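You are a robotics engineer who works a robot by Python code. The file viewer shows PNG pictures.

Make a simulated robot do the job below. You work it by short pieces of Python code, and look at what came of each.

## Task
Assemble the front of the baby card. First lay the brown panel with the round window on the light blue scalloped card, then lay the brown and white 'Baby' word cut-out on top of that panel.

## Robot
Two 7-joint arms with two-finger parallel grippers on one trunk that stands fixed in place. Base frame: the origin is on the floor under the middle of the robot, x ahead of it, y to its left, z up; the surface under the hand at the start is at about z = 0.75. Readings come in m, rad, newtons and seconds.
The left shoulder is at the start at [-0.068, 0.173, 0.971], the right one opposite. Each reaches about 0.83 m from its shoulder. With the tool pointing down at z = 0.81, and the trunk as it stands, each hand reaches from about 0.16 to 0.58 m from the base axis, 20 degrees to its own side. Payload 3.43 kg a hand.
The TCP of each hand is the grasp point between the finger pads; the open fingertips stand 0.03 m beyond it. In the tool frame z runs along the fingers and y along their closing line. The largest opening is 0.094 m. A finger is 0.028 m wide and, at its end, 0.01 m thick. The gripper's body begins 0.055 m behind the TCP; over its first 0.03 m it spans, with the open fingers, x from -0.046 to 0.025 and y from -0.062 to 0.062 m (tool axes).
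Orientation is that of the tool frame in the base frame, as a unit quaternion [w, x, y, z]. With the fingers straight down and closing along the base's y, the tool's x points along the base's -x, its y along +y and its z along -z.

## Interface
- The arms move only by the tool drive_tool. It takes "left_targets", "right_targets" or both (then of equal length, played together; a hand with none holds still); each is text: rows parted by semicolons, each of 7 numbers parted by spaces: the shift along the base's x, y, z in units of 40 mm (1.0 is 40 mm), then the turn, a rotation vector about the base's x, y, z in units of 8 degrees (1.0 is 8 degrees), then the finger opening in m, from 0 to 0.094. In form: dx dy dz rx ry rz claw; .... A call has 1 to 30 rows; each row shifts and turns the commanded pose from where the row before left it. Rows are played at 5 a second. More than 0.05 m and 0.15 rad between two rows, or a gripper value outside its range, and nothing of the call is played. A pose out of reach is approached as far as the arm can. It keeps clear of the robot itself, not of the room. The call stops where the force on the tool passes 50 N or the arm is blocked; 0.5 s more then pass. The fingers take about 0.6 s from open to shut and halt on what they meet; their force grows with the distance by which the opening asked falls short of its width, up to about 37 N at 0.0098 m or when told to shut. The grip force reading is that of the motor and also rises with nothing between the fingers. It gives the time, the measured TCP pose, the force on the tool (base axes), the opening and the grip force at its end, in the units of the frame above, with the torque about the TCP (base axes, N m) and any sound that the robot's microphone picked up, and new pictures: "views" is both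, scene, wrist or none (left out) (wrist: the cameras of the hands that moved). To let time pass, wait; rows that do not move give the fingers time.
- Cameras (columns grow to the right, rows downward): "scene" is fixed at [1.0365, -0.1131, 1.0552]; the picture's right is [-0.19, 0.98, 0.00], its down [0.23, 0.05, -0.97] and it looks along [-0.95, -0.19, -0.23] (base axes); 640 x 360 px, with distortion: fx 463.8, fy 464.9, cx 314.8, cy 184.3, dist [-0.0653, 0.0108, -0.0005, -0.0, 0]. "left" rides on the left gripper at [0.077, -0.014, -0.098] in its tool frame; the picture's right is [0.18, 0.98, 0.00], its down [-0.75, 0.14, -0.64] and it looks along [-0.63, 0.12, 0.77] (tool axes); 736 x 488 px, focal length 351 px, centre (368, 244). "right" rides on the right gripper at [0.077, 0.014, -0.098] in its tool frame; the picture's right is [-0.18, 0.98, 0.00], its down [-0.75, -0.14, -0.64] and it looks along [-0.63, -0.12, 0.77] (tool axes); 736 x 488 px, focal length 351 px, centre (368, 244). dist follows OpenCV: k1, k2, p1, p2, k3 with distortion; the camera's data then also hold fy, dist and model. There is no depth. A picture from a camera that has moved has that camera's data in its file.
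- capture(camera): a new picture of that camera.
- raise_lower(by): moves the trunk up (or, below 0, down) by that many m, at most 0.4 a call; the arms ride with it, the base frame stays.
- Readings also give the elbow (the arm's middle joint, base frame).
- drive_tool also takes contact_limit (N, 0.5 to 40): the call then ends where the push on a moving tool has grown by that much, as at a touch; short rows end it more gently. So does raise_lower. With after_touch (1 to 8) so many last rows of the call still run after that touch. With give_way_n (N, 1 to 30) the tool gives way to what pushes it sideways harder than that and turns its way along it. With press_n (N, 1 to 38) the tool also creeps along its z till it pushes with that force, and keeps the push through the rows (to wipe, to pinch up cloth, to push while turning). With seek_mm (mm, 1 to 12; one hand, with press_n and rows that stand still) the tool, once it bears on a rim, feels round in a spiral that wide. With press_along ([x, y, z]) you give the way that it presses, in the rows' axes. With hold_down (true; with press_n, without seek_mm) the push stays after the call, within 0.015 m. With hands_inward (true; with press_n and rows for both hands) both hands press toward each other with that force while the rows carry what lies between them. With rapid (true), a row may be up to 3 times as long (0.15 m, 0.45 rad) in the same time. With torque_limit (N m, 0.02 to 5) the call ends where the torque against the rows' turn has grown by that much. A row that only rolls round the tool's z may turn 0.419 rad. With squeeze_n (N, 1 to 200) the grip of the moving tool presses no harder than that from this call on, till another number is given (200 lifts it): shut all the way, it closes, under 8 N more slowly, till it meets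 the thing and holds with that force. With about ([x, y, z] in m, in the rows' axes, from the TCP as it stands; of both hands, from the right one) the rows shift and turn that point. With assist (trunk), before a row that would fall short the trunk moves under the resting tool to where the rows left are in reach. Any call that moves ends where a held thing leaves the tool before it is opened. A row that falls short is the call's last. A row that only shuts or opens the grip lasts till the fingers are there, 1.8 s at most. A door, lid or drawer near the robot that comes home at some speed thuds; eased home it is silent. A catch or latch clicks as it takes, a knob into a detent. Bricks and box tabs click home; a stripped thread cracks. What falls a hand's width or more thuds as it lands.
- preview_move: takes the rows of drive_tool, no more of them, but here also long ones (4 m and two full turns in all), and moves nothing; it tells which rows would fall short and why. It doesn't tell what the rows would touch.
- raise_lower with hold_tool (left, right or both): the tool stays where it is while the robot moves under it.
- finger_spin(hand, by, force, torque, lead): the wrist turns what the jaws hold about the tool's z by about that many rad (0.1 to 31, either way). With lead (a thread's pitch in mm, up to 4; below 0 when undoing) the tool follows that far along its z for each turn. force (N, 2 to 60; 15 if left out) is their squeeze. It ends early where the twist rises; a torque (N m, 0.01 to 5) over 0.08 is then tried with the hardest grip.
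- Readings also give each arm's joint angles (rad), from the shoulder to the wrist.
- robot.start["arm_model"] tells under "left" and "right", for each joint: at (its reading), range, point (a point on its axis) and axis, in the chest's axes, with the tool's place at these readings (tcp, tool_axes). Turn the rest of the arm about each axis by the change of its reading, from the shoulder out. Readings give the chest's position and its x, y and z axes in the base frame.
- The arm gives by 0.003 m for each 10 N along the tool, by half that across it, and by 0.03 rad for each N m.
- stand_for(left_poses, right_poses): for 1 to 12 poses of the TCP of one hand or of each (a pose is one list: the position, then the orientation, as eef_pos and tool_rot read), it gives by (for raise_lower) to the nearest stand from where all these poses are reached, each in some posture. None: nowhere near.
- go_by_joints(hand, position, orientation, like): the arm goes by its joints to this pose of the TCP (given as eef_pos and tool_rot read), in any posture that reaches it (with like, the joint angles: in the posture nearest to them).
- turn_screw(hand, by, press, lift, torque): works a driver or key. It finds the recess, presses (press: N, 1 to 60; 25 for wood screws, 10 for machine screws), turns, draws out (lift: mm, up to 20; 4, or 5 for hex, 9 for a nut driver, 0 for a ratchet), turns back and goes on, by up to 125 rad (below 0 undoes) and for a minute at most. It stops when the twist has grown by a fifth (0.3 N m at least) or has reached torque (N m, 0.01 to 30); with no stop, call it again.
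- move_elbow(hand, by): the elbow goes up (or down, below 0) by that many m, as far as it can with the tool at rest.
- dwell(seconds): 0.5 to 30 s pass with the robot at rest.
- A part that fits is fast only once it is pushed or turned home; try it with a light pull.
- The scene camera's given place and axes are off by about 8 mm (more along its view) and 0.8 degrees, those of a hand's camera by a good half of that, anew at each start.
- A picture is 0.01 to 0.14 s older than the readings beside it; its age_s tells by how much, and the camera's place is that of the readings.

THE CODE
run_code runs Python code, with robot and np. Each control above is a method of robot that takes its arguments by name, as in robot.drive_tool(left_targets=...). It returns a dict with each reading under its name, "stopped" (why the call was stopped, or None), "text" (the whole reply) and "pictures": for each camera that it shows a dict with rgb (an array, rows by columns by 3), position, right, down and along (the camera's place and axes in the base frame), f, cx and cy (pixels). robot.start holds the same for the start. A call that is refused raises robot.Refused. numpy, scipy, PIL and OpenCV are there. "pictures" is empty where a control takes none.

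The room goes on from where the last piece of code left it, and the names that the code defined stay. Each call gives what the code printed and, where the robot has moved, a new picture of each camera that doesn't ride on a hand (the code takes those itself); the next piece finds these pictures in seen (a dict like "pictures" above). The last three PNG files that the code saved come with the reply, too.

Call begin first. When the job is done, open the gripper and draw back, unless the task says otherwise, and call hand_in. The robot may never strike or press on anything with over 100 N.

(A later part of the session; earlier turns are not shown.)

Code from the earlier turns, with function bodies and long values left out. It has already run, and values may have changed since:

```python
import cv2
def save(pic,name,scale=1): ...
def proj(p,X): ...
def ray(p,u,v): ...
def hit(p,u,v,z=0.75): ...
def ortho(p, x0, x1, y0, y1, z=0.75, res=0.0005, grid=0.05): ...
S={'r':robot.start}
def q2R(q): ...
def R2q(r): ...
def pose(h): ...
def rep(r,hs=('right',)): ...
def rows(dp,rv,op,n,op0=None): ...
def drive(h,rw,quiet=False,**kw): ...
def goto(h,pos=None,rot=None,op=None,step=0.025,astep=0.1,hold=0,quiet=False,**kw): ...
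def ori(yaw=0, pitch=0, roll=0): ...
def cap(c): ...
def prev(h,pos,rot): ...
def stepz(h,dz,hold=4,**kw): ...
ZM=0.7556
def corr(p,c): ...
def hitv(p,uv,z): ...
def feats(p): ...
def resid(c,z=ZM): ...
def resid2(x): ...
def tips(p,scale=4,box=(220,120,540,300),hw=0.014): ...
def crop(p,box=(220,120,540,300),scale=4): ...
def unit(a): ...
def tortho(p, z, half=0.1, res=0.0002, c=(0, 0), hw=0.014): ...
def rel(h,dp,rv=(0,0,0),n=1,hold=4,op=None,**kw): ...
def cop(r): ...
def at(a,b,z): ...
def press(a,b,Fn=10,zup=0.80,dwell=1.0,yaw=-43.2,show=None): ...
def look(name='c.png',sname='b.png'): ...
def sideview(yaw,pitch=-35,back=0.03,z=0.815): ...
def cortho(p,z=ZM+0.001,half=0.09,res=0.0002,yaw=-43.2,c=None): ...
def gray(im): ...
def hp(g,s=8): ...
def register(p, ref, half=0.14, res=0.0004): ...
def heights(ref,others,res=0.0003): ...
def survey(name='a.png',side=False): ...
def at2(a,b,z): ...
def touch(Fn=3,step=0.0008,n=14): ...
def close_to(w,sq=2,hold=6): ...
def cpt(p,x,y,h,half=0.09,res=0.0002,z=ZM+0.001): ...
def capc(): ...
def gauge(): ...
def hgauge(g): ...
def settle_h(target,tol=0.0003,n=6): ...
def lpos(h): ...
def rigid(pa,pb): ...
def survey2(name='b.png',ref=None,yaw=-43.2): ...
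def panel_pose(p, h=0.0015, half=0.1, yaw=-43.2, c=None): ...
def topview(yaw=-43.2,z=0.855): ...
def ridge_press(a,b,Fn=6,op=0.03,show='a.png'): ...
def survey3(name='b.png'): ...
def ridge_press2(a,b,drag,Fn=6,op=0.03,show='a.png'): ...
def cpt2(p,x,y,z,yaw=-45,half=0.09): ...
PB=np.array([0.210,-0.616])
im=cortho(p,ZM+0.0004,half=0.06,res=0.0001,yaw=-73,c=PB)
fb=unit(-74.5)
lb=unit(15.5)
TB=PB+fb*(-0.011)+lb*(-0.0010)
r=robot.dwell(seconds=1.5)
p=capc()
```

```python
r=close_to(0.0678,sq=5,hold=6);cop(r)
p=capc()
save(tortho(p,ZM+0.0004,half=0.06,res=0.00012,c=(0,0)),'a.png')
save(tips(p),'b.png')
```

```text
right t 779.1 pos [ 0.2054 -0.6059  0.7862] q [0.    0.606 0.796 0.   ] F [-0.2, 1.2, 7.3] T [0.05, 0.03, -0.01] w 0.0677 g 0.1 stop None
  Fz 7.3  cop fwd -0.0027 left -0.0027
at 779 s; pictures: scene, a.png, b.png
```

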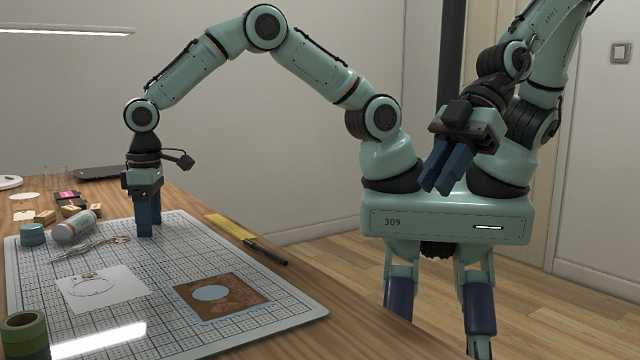

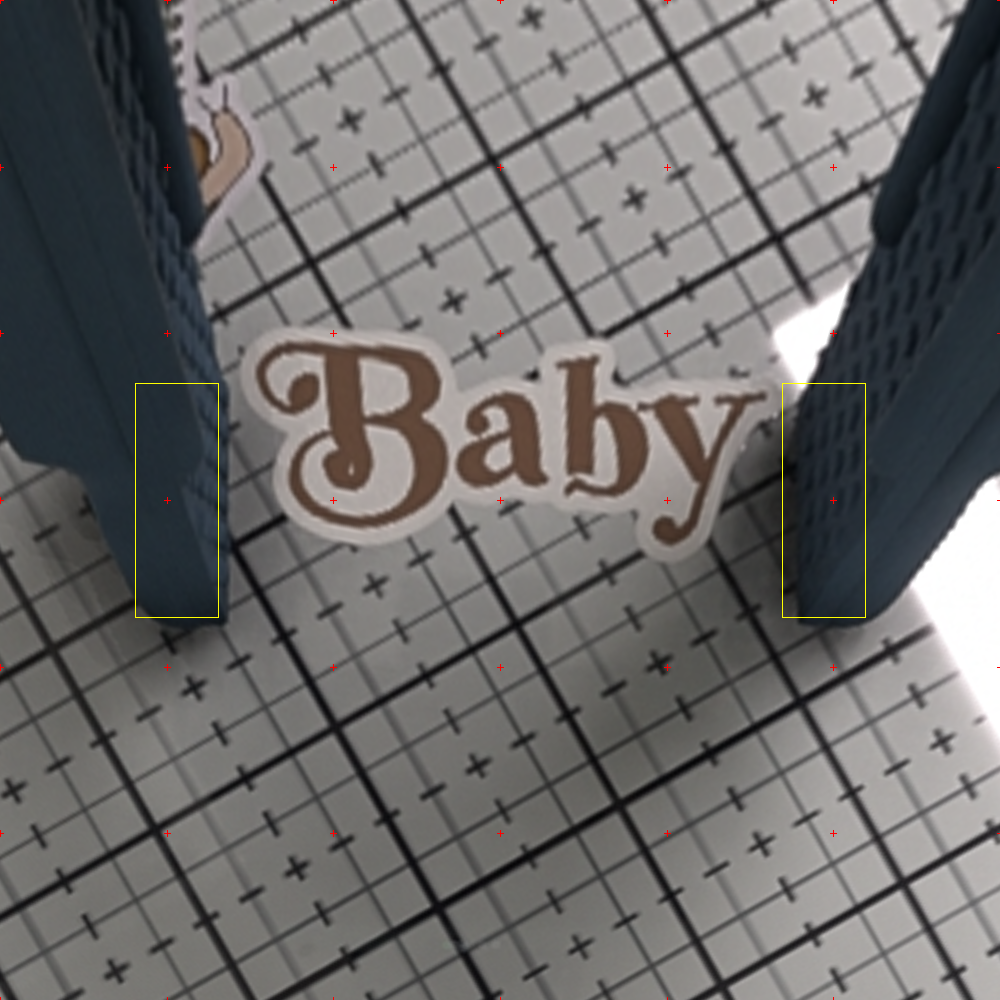

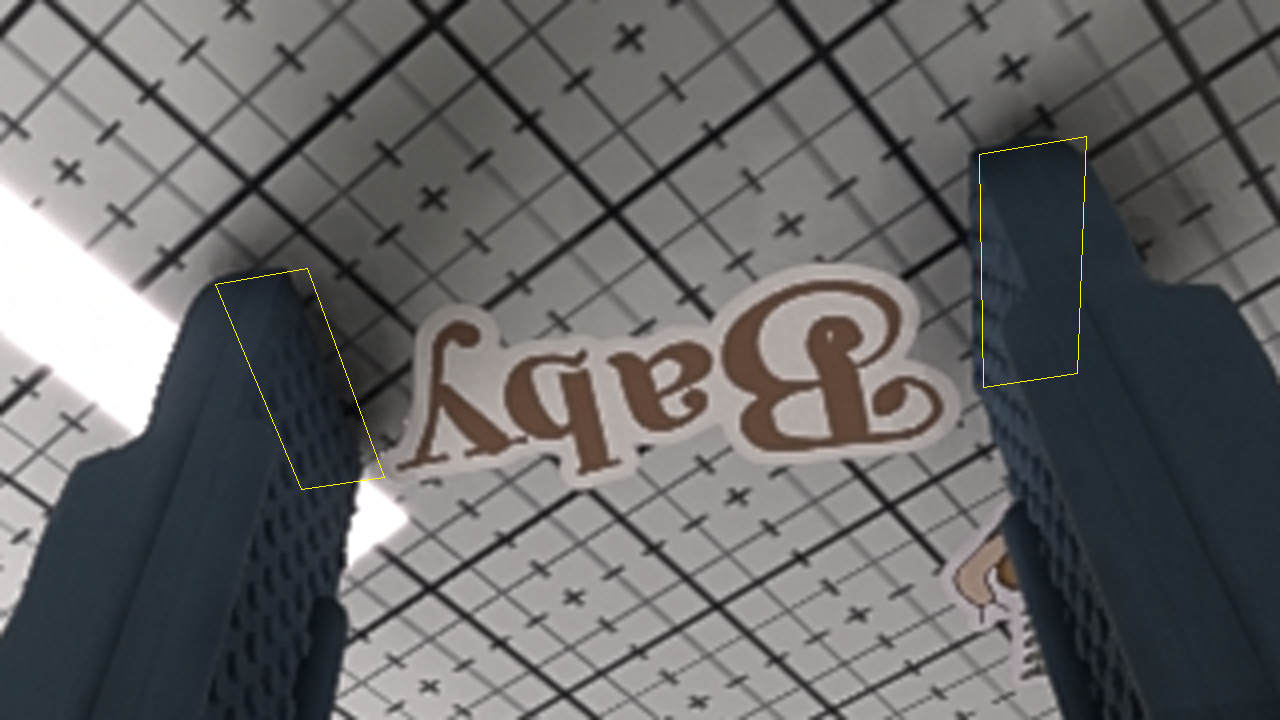

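```python
r=close_to(0.0657,sq=5,hold=7);cop(r)
p=capc()
save(tortho(p,ZM+0.0004,half=0.06,res=0.00012,c=(0,0)),'a.png')
save(p['rgb'],'b.png')
```

```text
right t 781.1 pos [ 0.2049 -0.6059  0.7862] q [0.    0.606 0.796 0.   ] F [-1.6, 0.5, 7.1] T [0.1, -0.17, 0.03] w 0.0651 g 1.9 stop None
  Fz 7.1  cop fwd -0.0034 left 0.0328
at 781 s; pictures: scene, a.png, b.png
```

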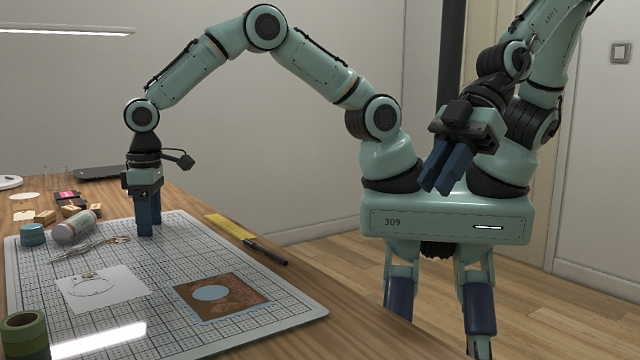

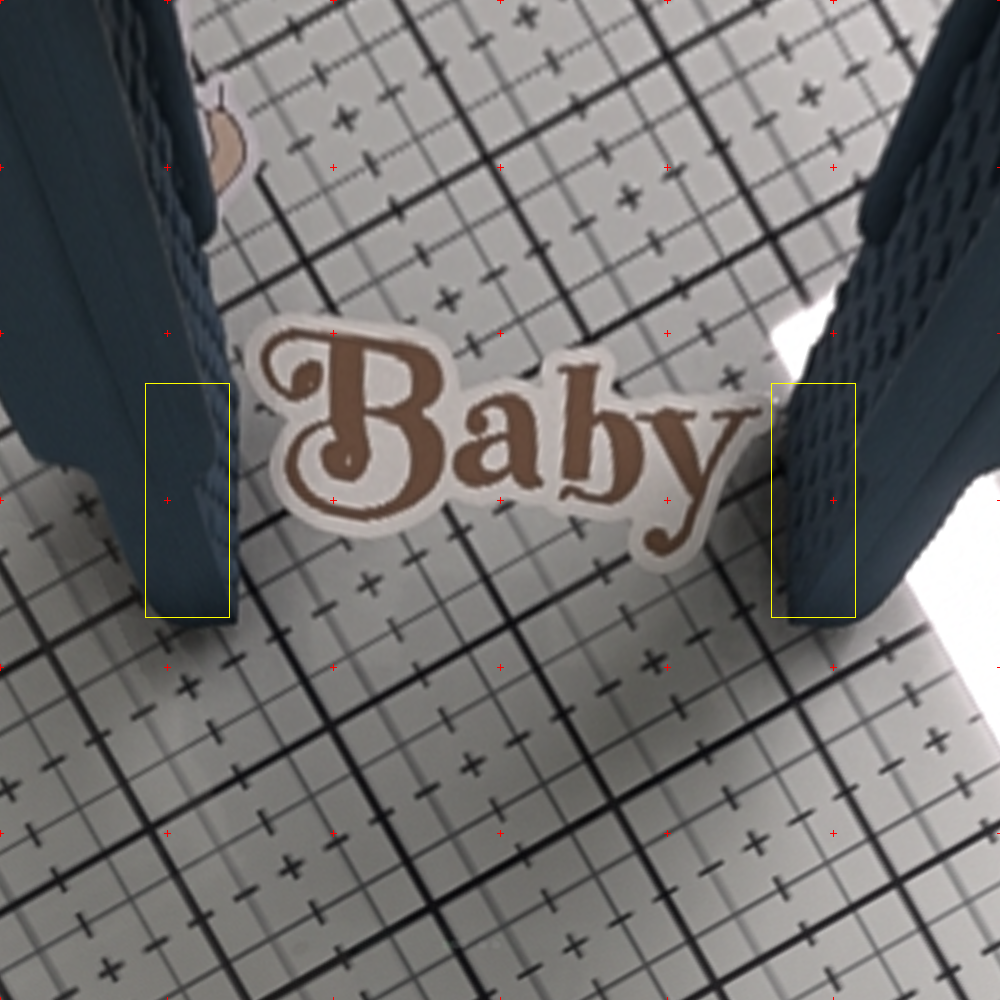

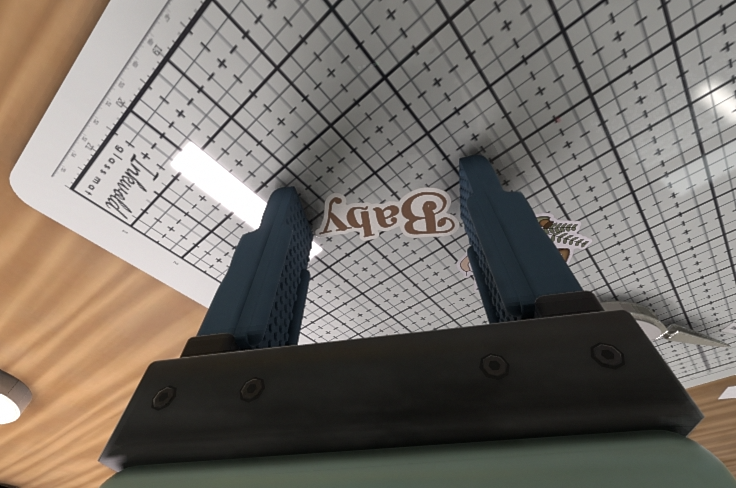

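```python
r=robot.dwell(seconds=0.6);S['r']=r;rep(r);cop(r)
p=capc()
save(tips(p,scale=6,box=(280,140,510,270)),'a.png')
pl=cap('left');save(pl['rgb'],'b.png')
sc=cap('scene');save(cv2.resize(sc['rgb'][205:265,95:185],None,fx=11,fy=11,interpolation=cv2.INTER_CUBIC),'c.png')
```

```text
right t 781.7 pos [ 0.2034 -0.6051  0.7854] q [ 0.     0.606  0.796 -0.001] F [-1.6, 0.0, 5.1] T [0.09, -0.13, 0.04] w 0.0654 g 0.4 stop None
  Fz 5.1  cop fwd -0.0077 left 0.0384
at 782 s; pictures: scene, a.png, b.png, c.png
```

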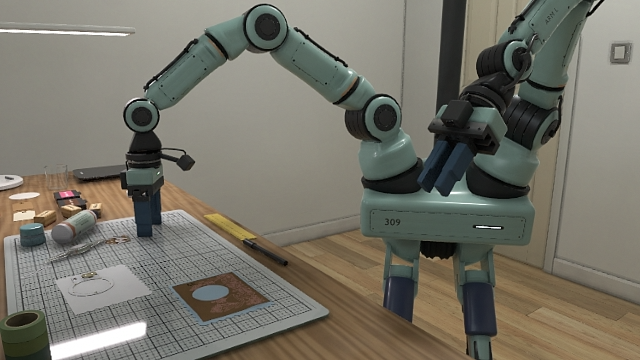

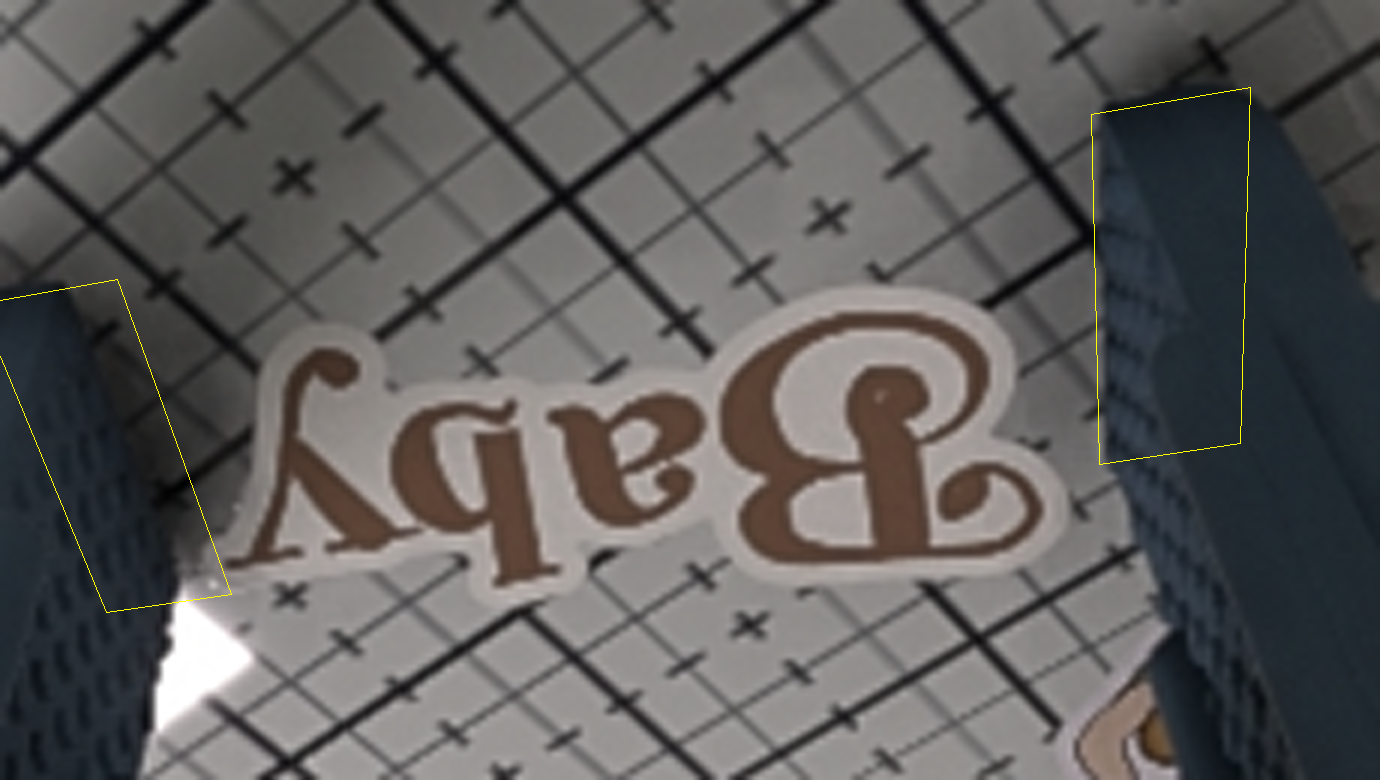

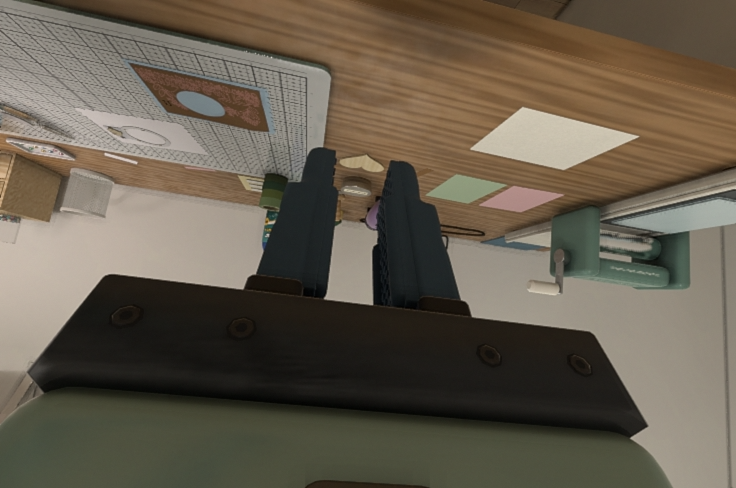

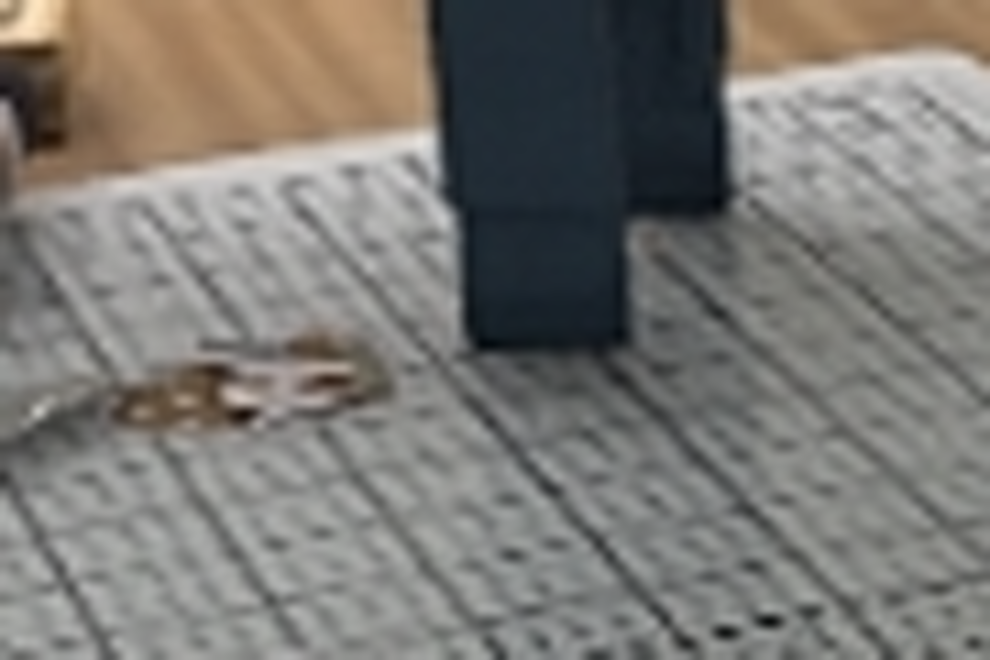

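```python
r=rel('right',[0,0,0.003],n=1,hold=3,op=0.070)
r=rel('right',[0,0,0.025],n=5,hold=2)
r=goto('right',np.r_[PB+unit(-73)*0.004,0.816],ori(-73,8),op=0.094,step=0.012,hold=4)
p=capc();pb3=p
im=cortho(p,ZM+0.0004,half=0.06,res=0.0001,yaw=-73,c=PB)
for a_ in range(-40,41,10):
    for b_ in range(-50,51,10):
        cv2.drawMarker(im,(600-b_*10,480-a_*10),(255,0,0),cv2.MARKER_CROSS,9,1)
save(im,'b.png')
save(p['rgb'],'a.png')
```

```text
right t 782.7 pos [ 0.2039 -0.6048  0.7853] q [0.    0.606 0.796 0.   ] F [-0.8, -0.3, 0.2] T [0.0, -0.02, 0.0] w 0.0694 g 0.1 stop None
right t 784.2 pos [ 0.2042 -0.608   0.8111] q [0.    0.606 0.796 0.   ] F [-0.2, -0.1, 0.2] T [0.01, -0.01, 0.02] w 0.0694 g 0.2 stop None
right t 785.5 pos [ 0.2118 -0.6189  0.8144] q [-0.058  0.595  0.801  0.039] F [0.6, 0.3, 0.0] T [0.01, 0.05, -0.01] w 0.0938 g 0.0 stop None
at 786 s; pictures: scene, b.png, a.png
```

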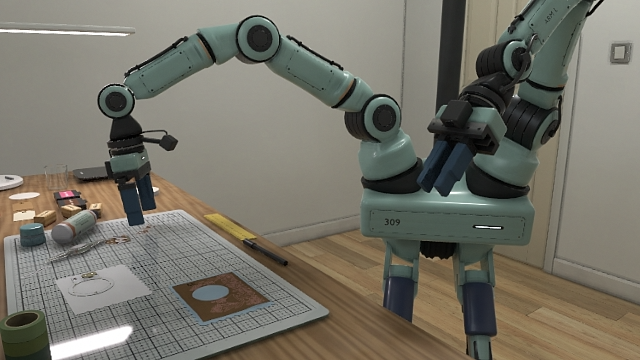

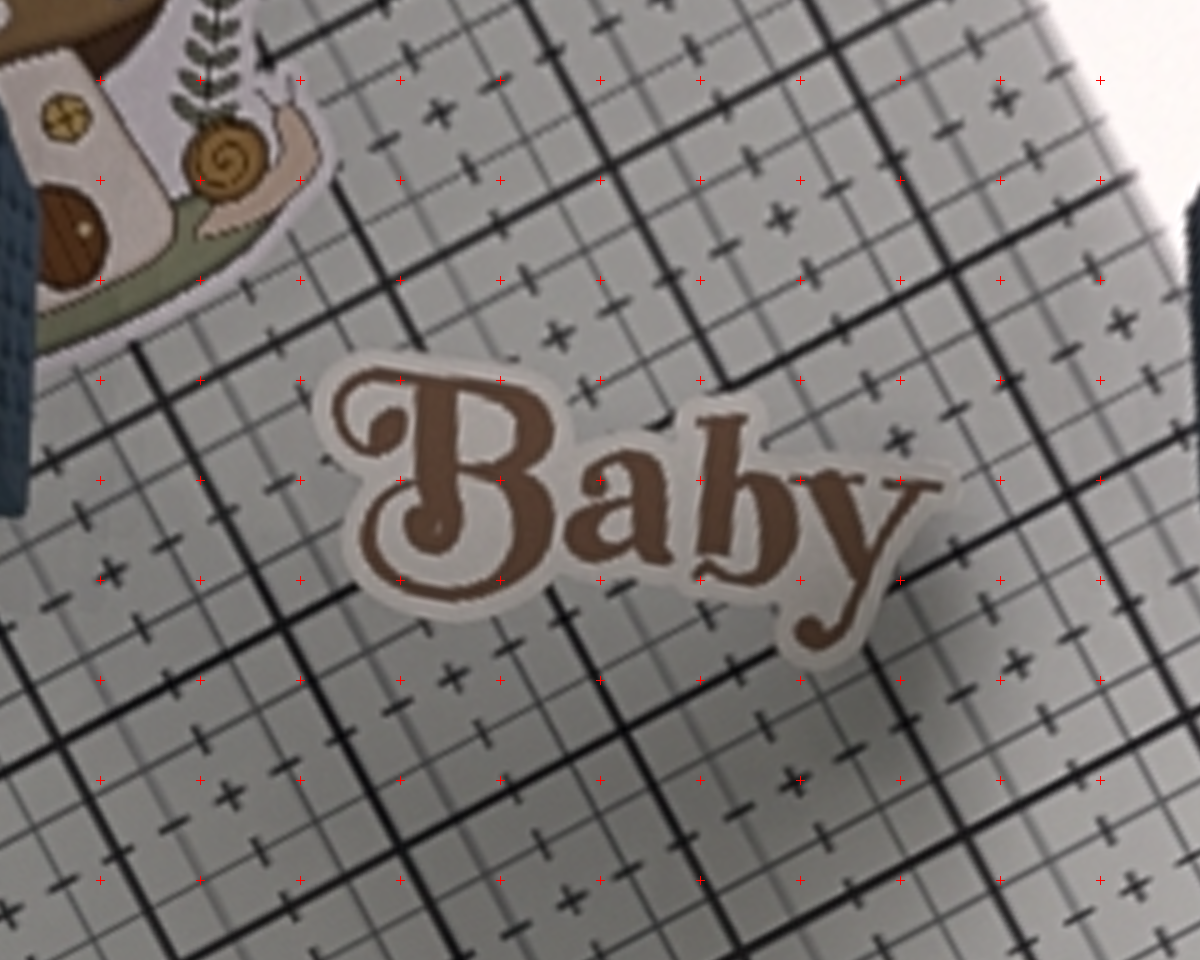

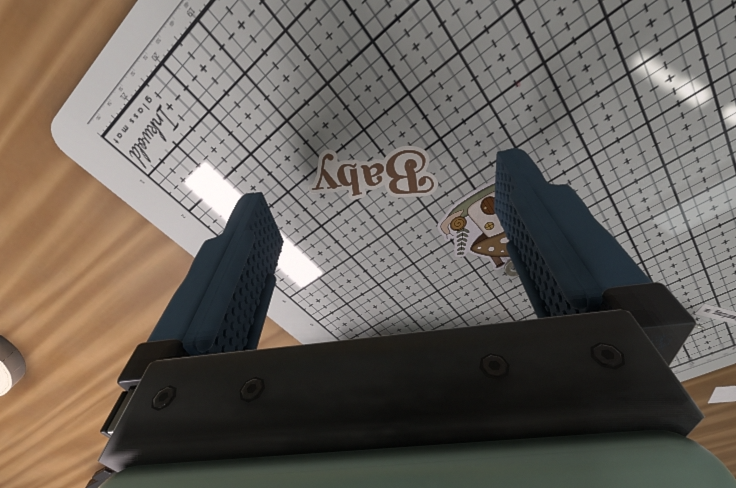

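```python
f73=unit(-73);l73=unit(17)
WB=PB+f73*(-0.003)+l73*(-0.0025)
r=goto('right',np.r_[WB,0.802],ori(-79),op=0.030,step=0.006,hold=4)
r=goto('right',np.r_[WB,0.7905],ori(-79),op=0.030,step=0.004,hold=4)
p=capc()
save(tortho(p,ZM+0.0004,half=0.06,res=0.00012,c=(0,0)),'a.png')
for i in range(14):
    r=stepz('right',-0.0006,hold=3,quiet=True)
    print(np.round(r['right_eef_pos'][2],4),r['right_contact_force'][2])
    if r['right_contact_force'][2]>2.2: break
r=robot.dwell(seconds=1.0);S['r']=r;rep(r);cop(r)
p=capc()
save(tortho(p,ZM+0.0004,half=0.06,res=0.00012,c=(0,0)),'b.png')
```

```text
right t 787.5 pos [ 0.206  -0.6132  0.8031] q [0.    0.635 0.773 0.003] F [0.0, 0.5, -0.8] T [0.01, 0.02, -0.05] w 0.0668 g 0.1 stop None
right t 789.9 pos [ 0.2091 -0.6134  0.79  ] q [ 0.001  0.634  0.773 -0.001] F [0.1, 0.9, -0.4] T [-0.01, -0.01, -0.04] w 0.0305 g 0.0 stop None
0.7905 0.1
0.7891 0.5
0.7891 0.7
0.789 -0.7
0.789 0.8
0.7875 -0.9
0.786 0.3
0.786 -0.5
0.7865 1.2
0.7865 2.2
0.7865 4.2
right t 801.5 pos [ 0.2071 -0.6134  0.7865] q [0.001 0.634 0.774 0.   ] F [0.7, 0.9, 4.3] T [0.07, 0.01, -0.01] w 0.0296 g 0.1 stop None
  Fz 4.3  cop fwd -0.0113 left -0.0051
at 802 s; pictures: scene, a.png, b.png
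```

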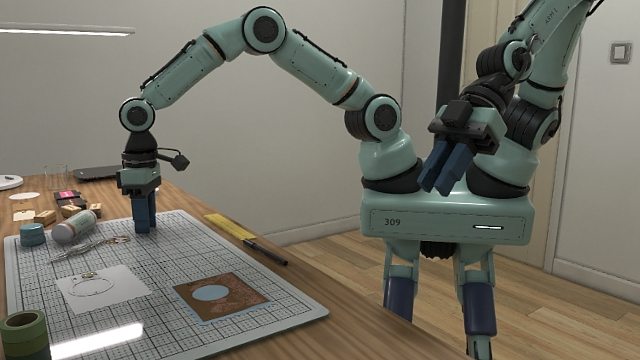

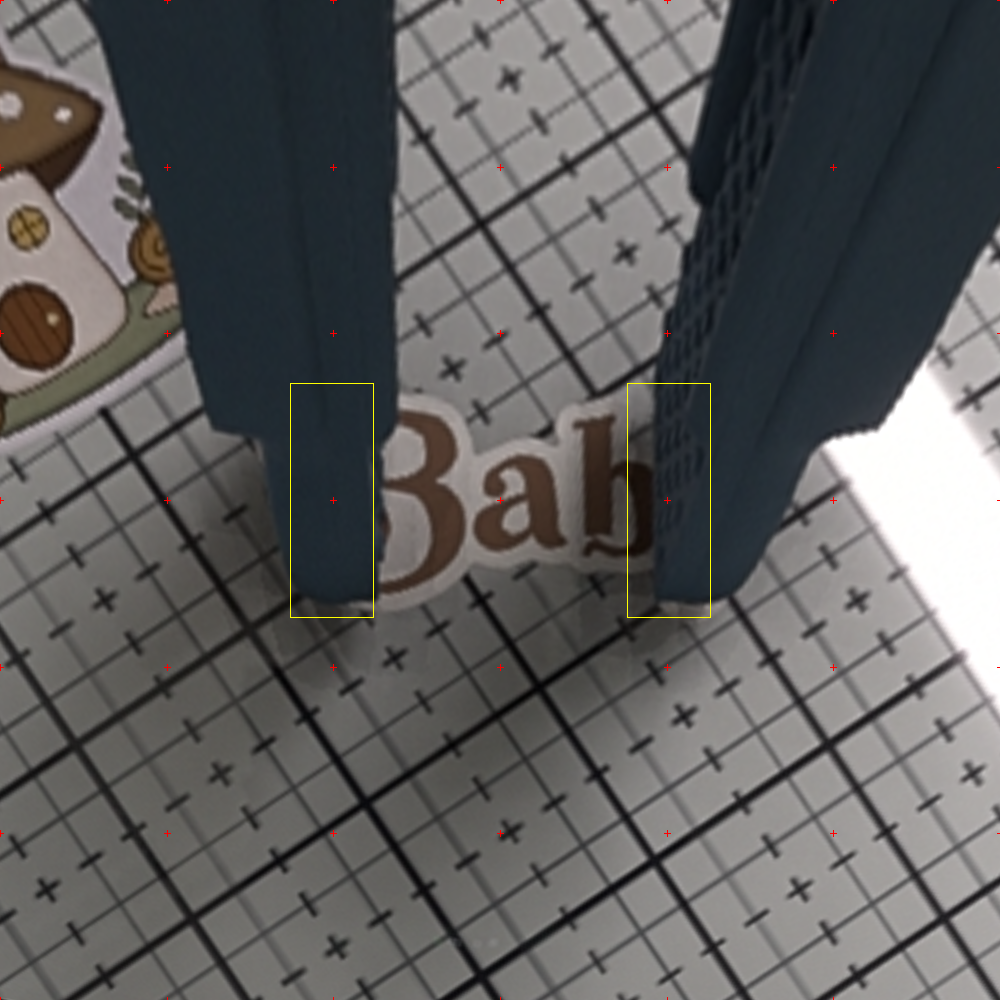

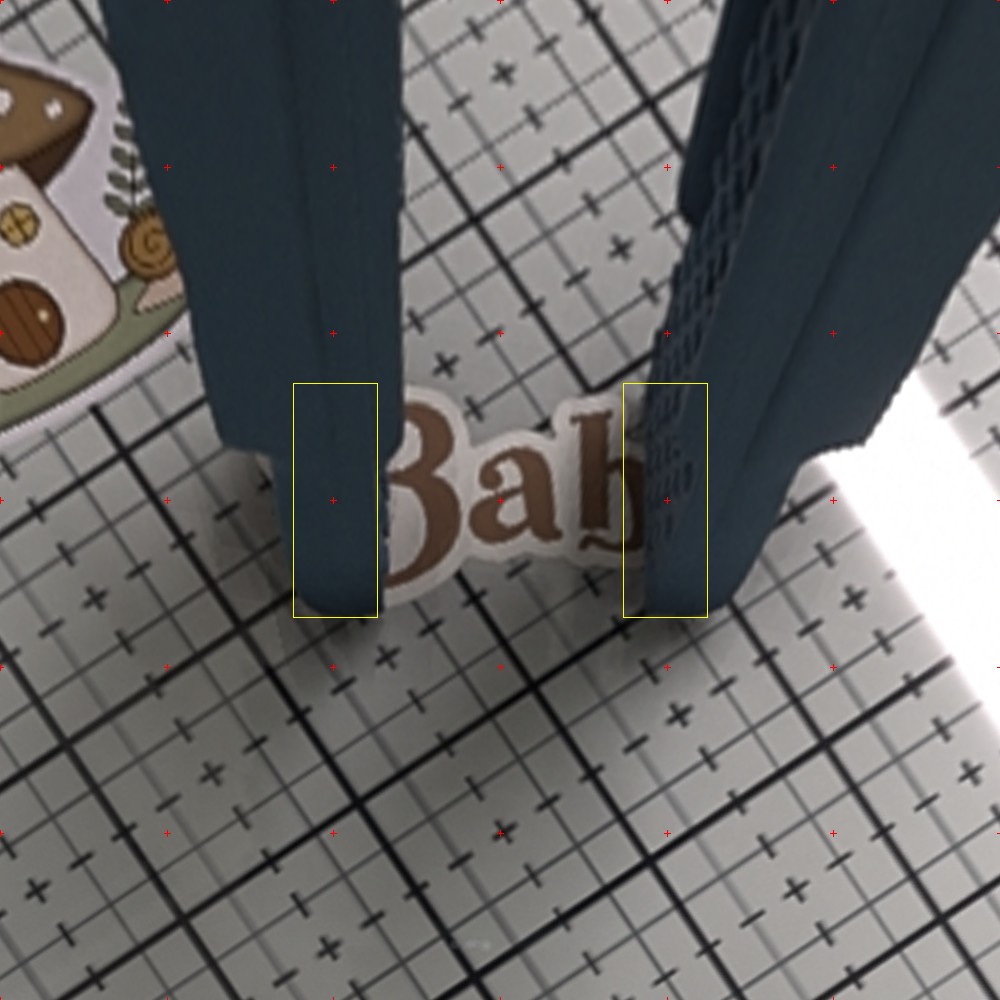

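```python
f79=unit(-79);l79=unit(11)
r=rel('right',np.r_[-f79*0.015-l79*0.003,0],n=12,hold=3);cop(r)
p=capc()
save(tortho(p,ZM+0.0004,half=0.06,res=0.00012,c=(0,0)),'a.png')
r=rel('right',[0,0,0.012],n=4,hold=2)
r=rel('right',[0,0,0.0],n=1,hold=8,op=0.074,squeeze_n=200)
p=capc()
save(tortho(p,ZM+0.0004,half=0.06,res=0.00012,c=(0,0)),'b.png')
```

```text
right t 804.6 pos [ 0.2019 -0.5993  0.7865] q [ 0.002  0.634  0.773 -0.002] F [0.0, -1.1, 4.1] T [0.0, 0.02, 0.02] w 0.0296 g 0.0 stop None
  Fz 4.1  cop fwd -0.0090 left -0.0032
right t 806.0 pos [ 0.2008 -0.5997  0.7963] q [ 0.001  0.634  0.773 -0.001] F [0.7, 0.4, 1.2] T [-0.02, 0.0, -0.01] w 0.0297 g 0.0 stop None
right t 808.7 pos [ 0.2007 -0.5996  0.7964] q [ 0.001  0.634  0.773 -0.001] F [-0.2, 0.1, 0.5] T [0.0, -0.02, -0.03] w 0.0742 g 0.0 stop None
at 809 s; pictures: scene, a.png, b.png
```

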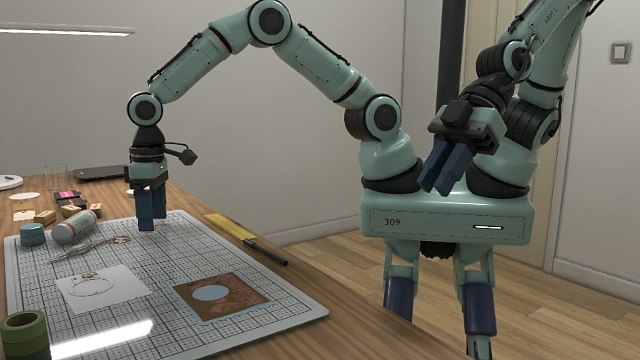

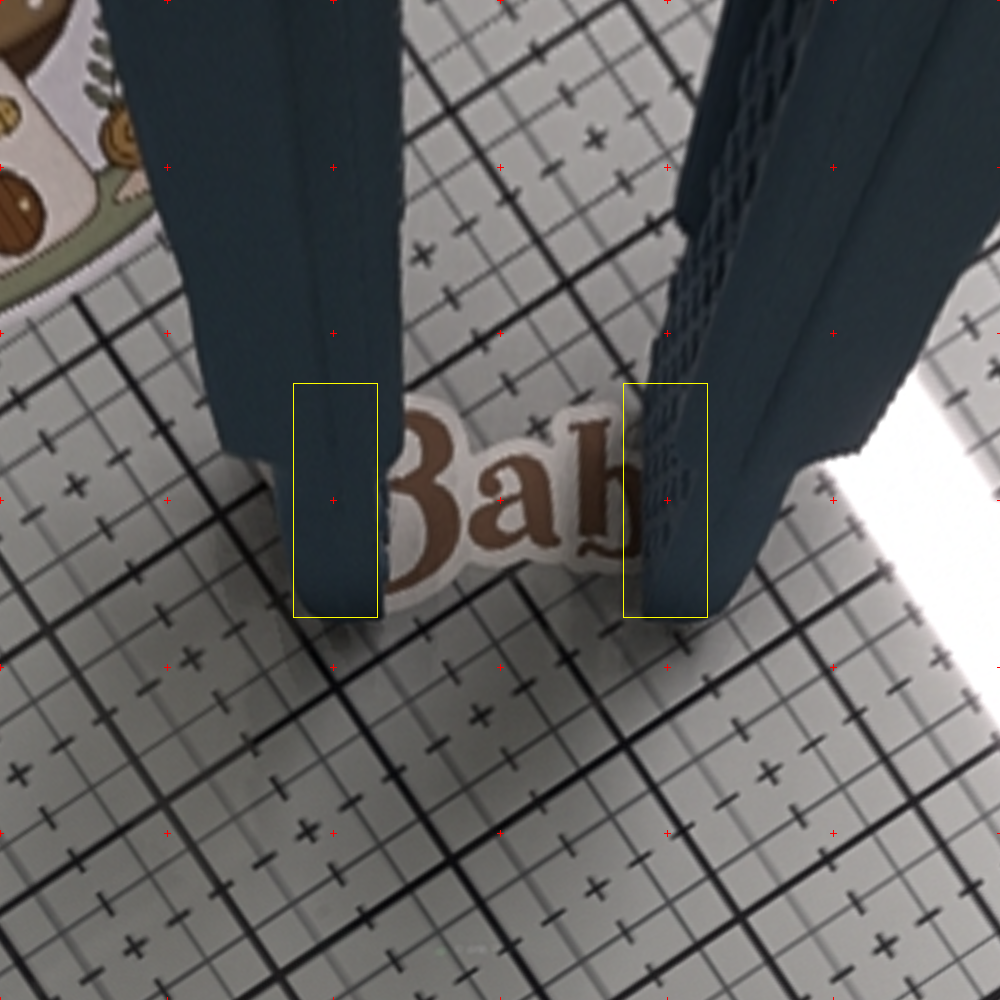

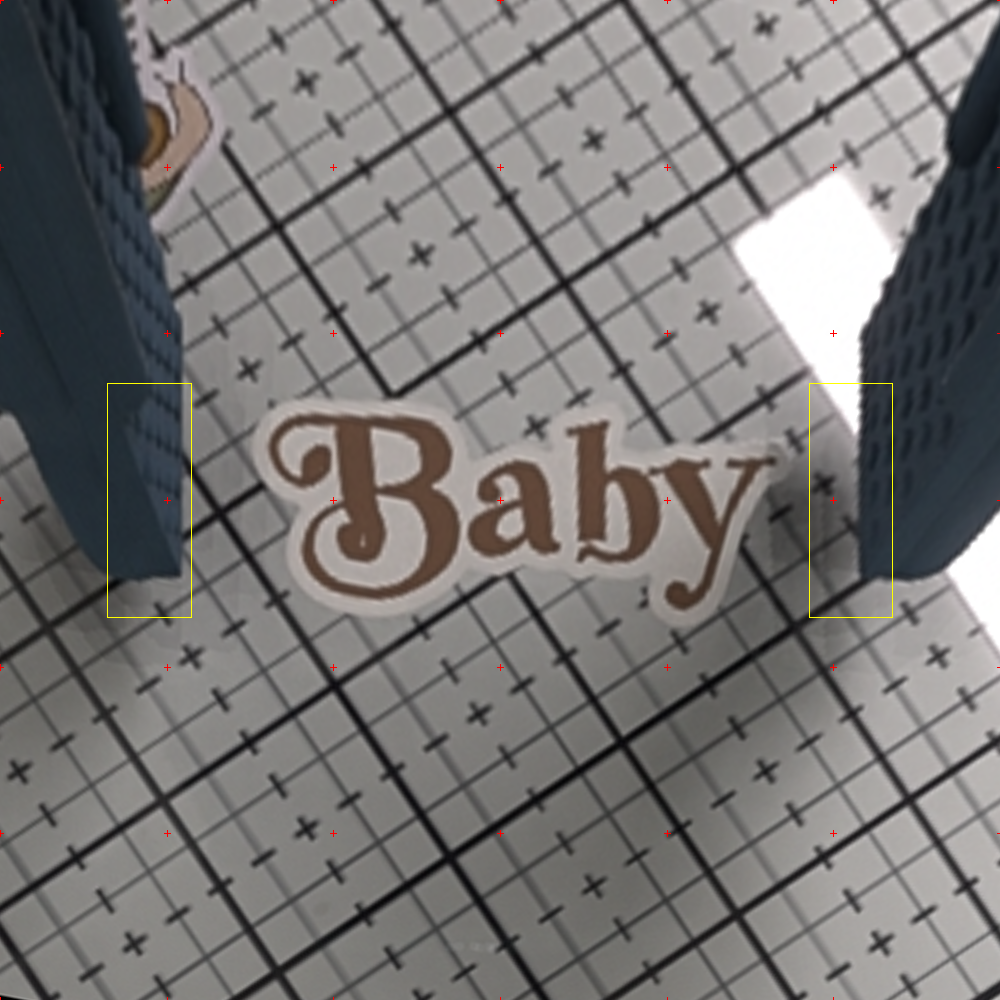

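```python
r=rel('right',np.r_[f79*0.0028-l79*0.0016,-0.006],rv=[0,0,np.radians(-1.0)],n=4,hold=4,op=0.0740)
p=capc();hov_b=p
save(tortho(p,ZM+0.0004,half=0.06,res=0.00012,c=(0,0)),'a.png')
r=touch(Fn=3.2,step=0.0008,n=14)
r=robot.dwell(seconds=1.0);S['r']=r;rep(r);cop(r)
p=capc();ref_b=p
save(tortho(p,ZM+0.0004,half=0.06,res=0.00012,c=(0,0)),'b.png')
```

```text
right t 810.4 pos [ 0.2006 -0.6028  0.7902] q [ 0.001  0.64   0.768 -0.001] F [-0.3, -1.0, -0.4] T [-0.04, 0.0, -0.02] w 0.0742 g 0.0 stop None
right t 817.6 pos [ 0.201  -0.6031  0.7848] q [ 0.002  0.64   0.768 -0.002] F [0.3, -2.6, 4.8] T [0.01, 0.0, 0.01] w 0.0742 g 0.0 stop None
right t 818.6 pos [ 0.201  -0.6031  0.7849] q [ 0.002  0.64   0.768 -0.002] F [0.9, -1.4, 4.5] T [0.02, 0.0, -0.02] w 0.0742 g 0.1 stop None
  Fz 4.5  cop fwd -0.0148 left -0.0034
at 819 s; pictures: scene, a.png, b.png
```

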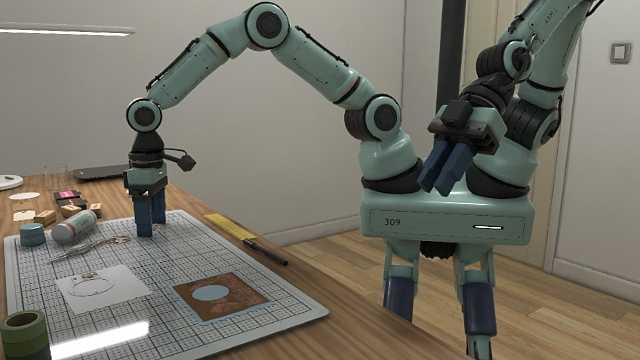

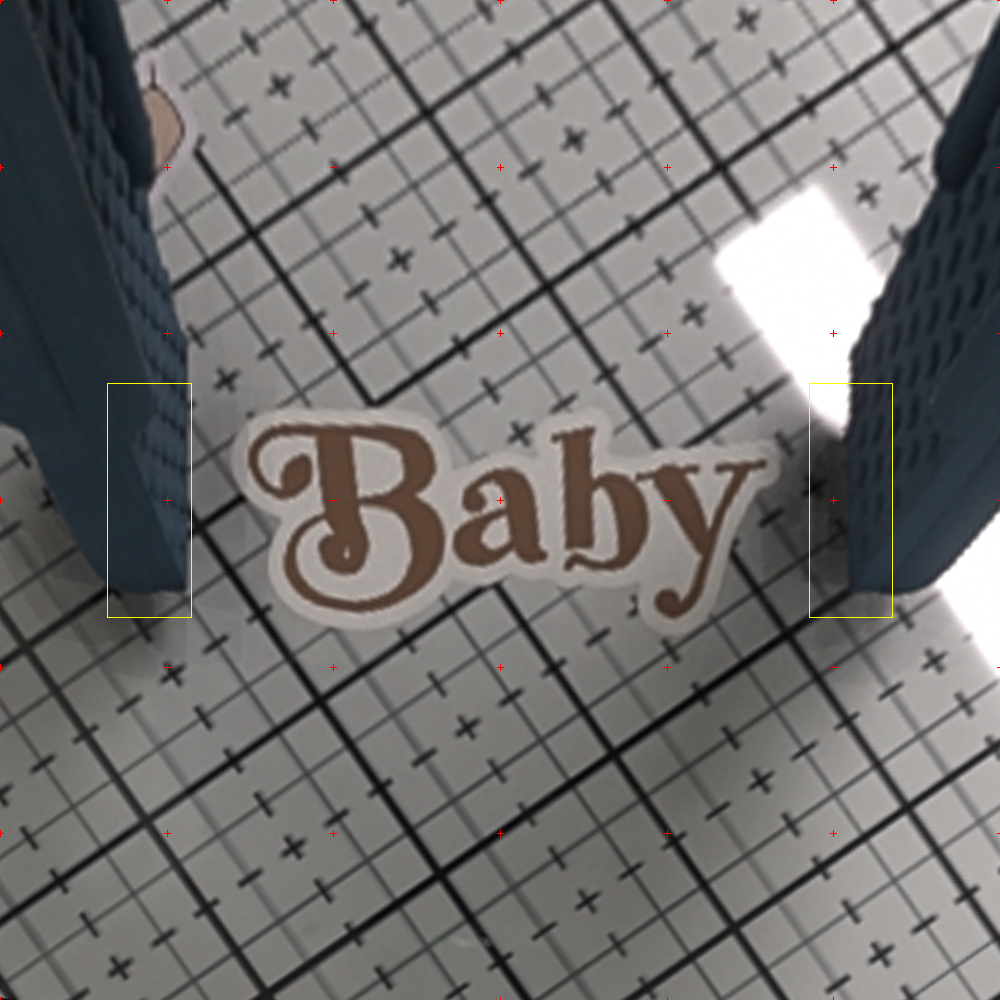

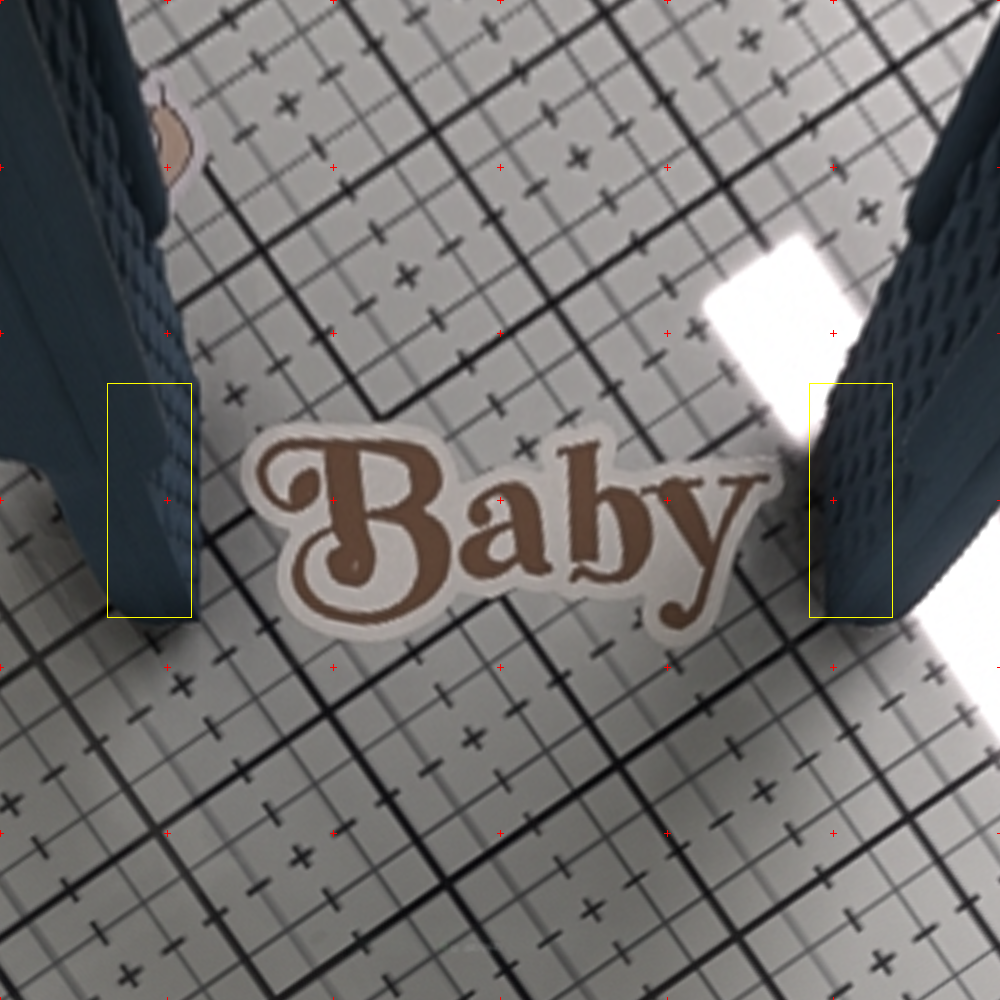

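```python
r=close_to(0.0680,sq=4,hold=7);cop(r)
p=capc()
save(tortho(p,ZM+0.0004,half=0.06,res=0.00012,c=(0,0)),'a.png')
if r['right_grasp_force']<1.5:
    r=close_to(0.0648,sq=4,hold=7);cop(r)
    p=capc()
    save(tortho(p,ZM+0.0004,half=0.06,res=0.00012,c=(0,0)),'b.png')
```

```text
right t 820.4 pos [ 0.2008 -0.6027  0.7848] q [ 0.002  0.64   0.768 -0.002] F [0.8, 0.7, 4.5] T [0.11, 0.03, 0.01] w 0.0682 g 0.5 stop None
  Fz 4.5  cop fwd -0.0218 left -0.0082
right t 826.8 pos [ 0.201  -0.6027  0.7848] q [ 0.001  0.64   0.768 -0.001] F [0.2, 0.0, 5.6] T [0.0, 0.0, 0.01] w 0.0675 g 1.2 stop None
  Fz 5.6  cop fwd -0.0003 left -0.0010
at 827 s; pictures: scene, a.png, b.png
```

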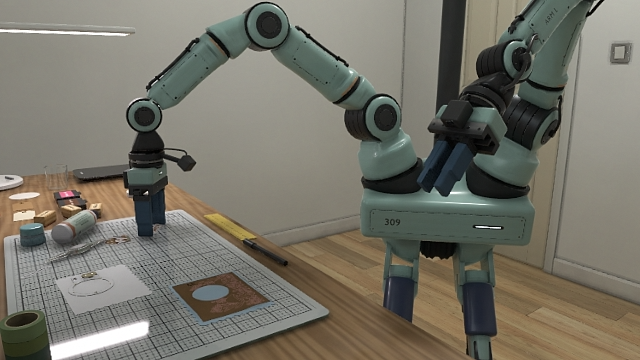

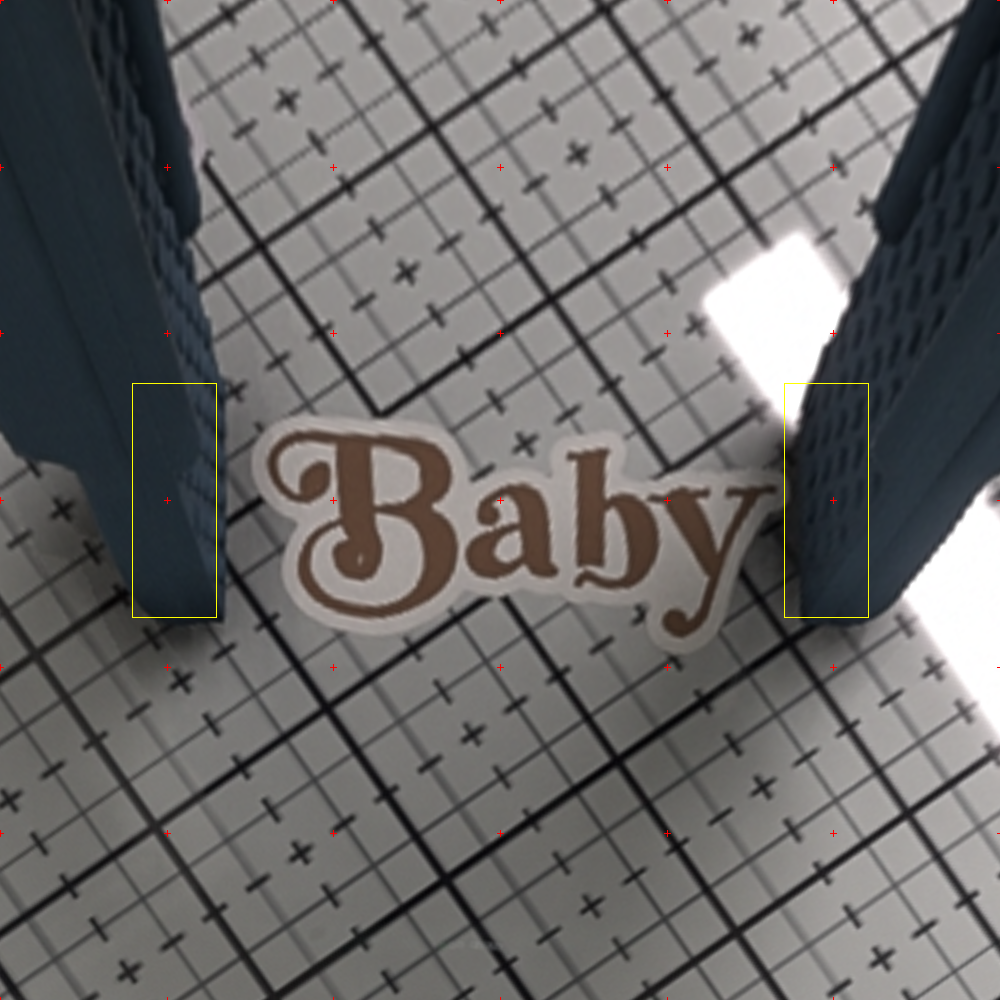

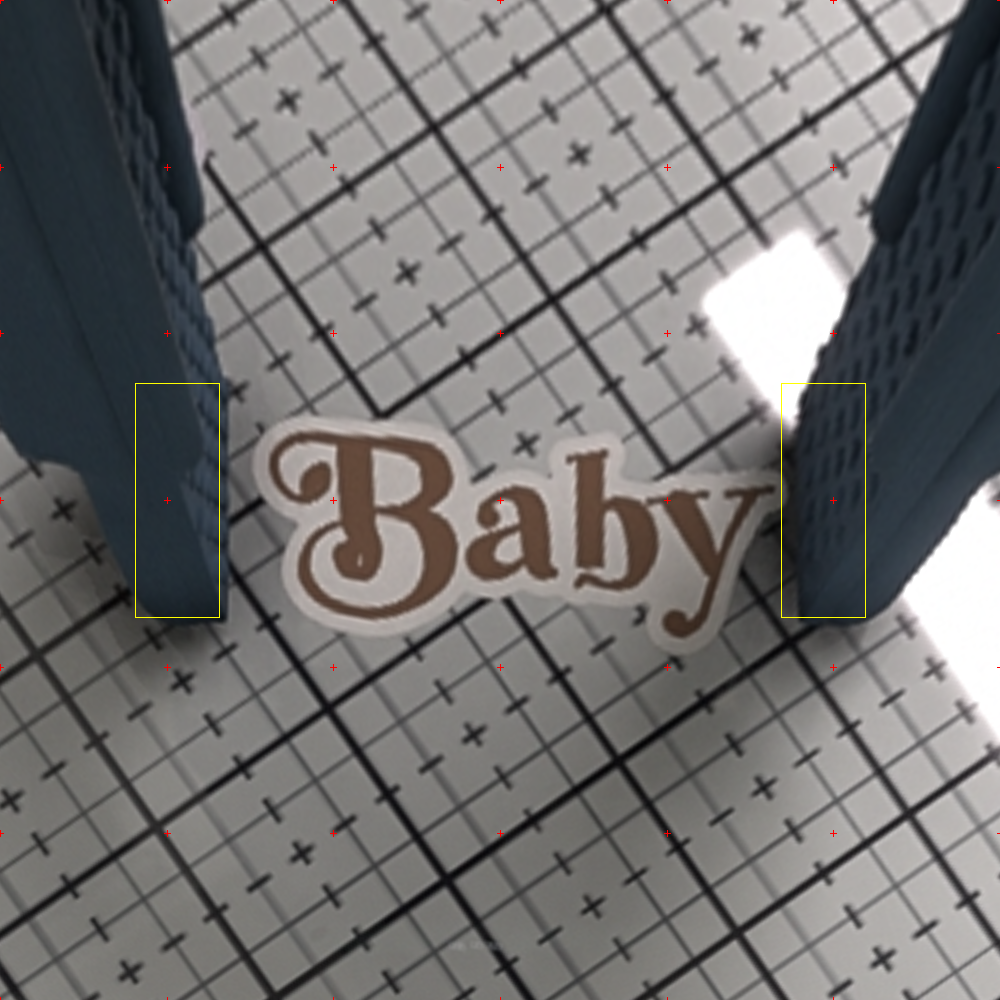

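```python
r=rel('right',[0,0,0.010],n=7,hold=3)
print(r['text'][-400:])
p=capc()
save(tortho(p,ZM+0.0004,half=0.06,res=0.00012,c=(0,0)),'a.png')
save(tips(p),'b.png')
```

```text
right t 828.9 pos [ 0.1997 -0.6024  0.7938] q [ 0.002  0.641  0.768 -0.002] F [1.1, -0.2, -0.5] T [0.02, -0.02, 0.03] w 0.0642 g 0.1 stop None
.02, 0.03]
right_gripper_width: 0.0642
right_grasp_force: 0.1
right_joint angles: [0.89, 0.426, -0.106, 1.48, -0.012, 0.852, 0.389]
right_elbow: [0.0658, -0.3911, 1.1665]
right joints allow a turn about the tool's z of: [3.316, -4.014]
trunk travel left (down, up): [-0.249, 0.087]
chest position: [-0.0966, 0.0007, 0.9739]
chest axes: [[0.9864, 0.0, -0.1642], [0.0, 1.0, 0.0], [0.1642, 0.0, 0.9864]]
at 829 s; pictures: scene, a.png, b.png
```

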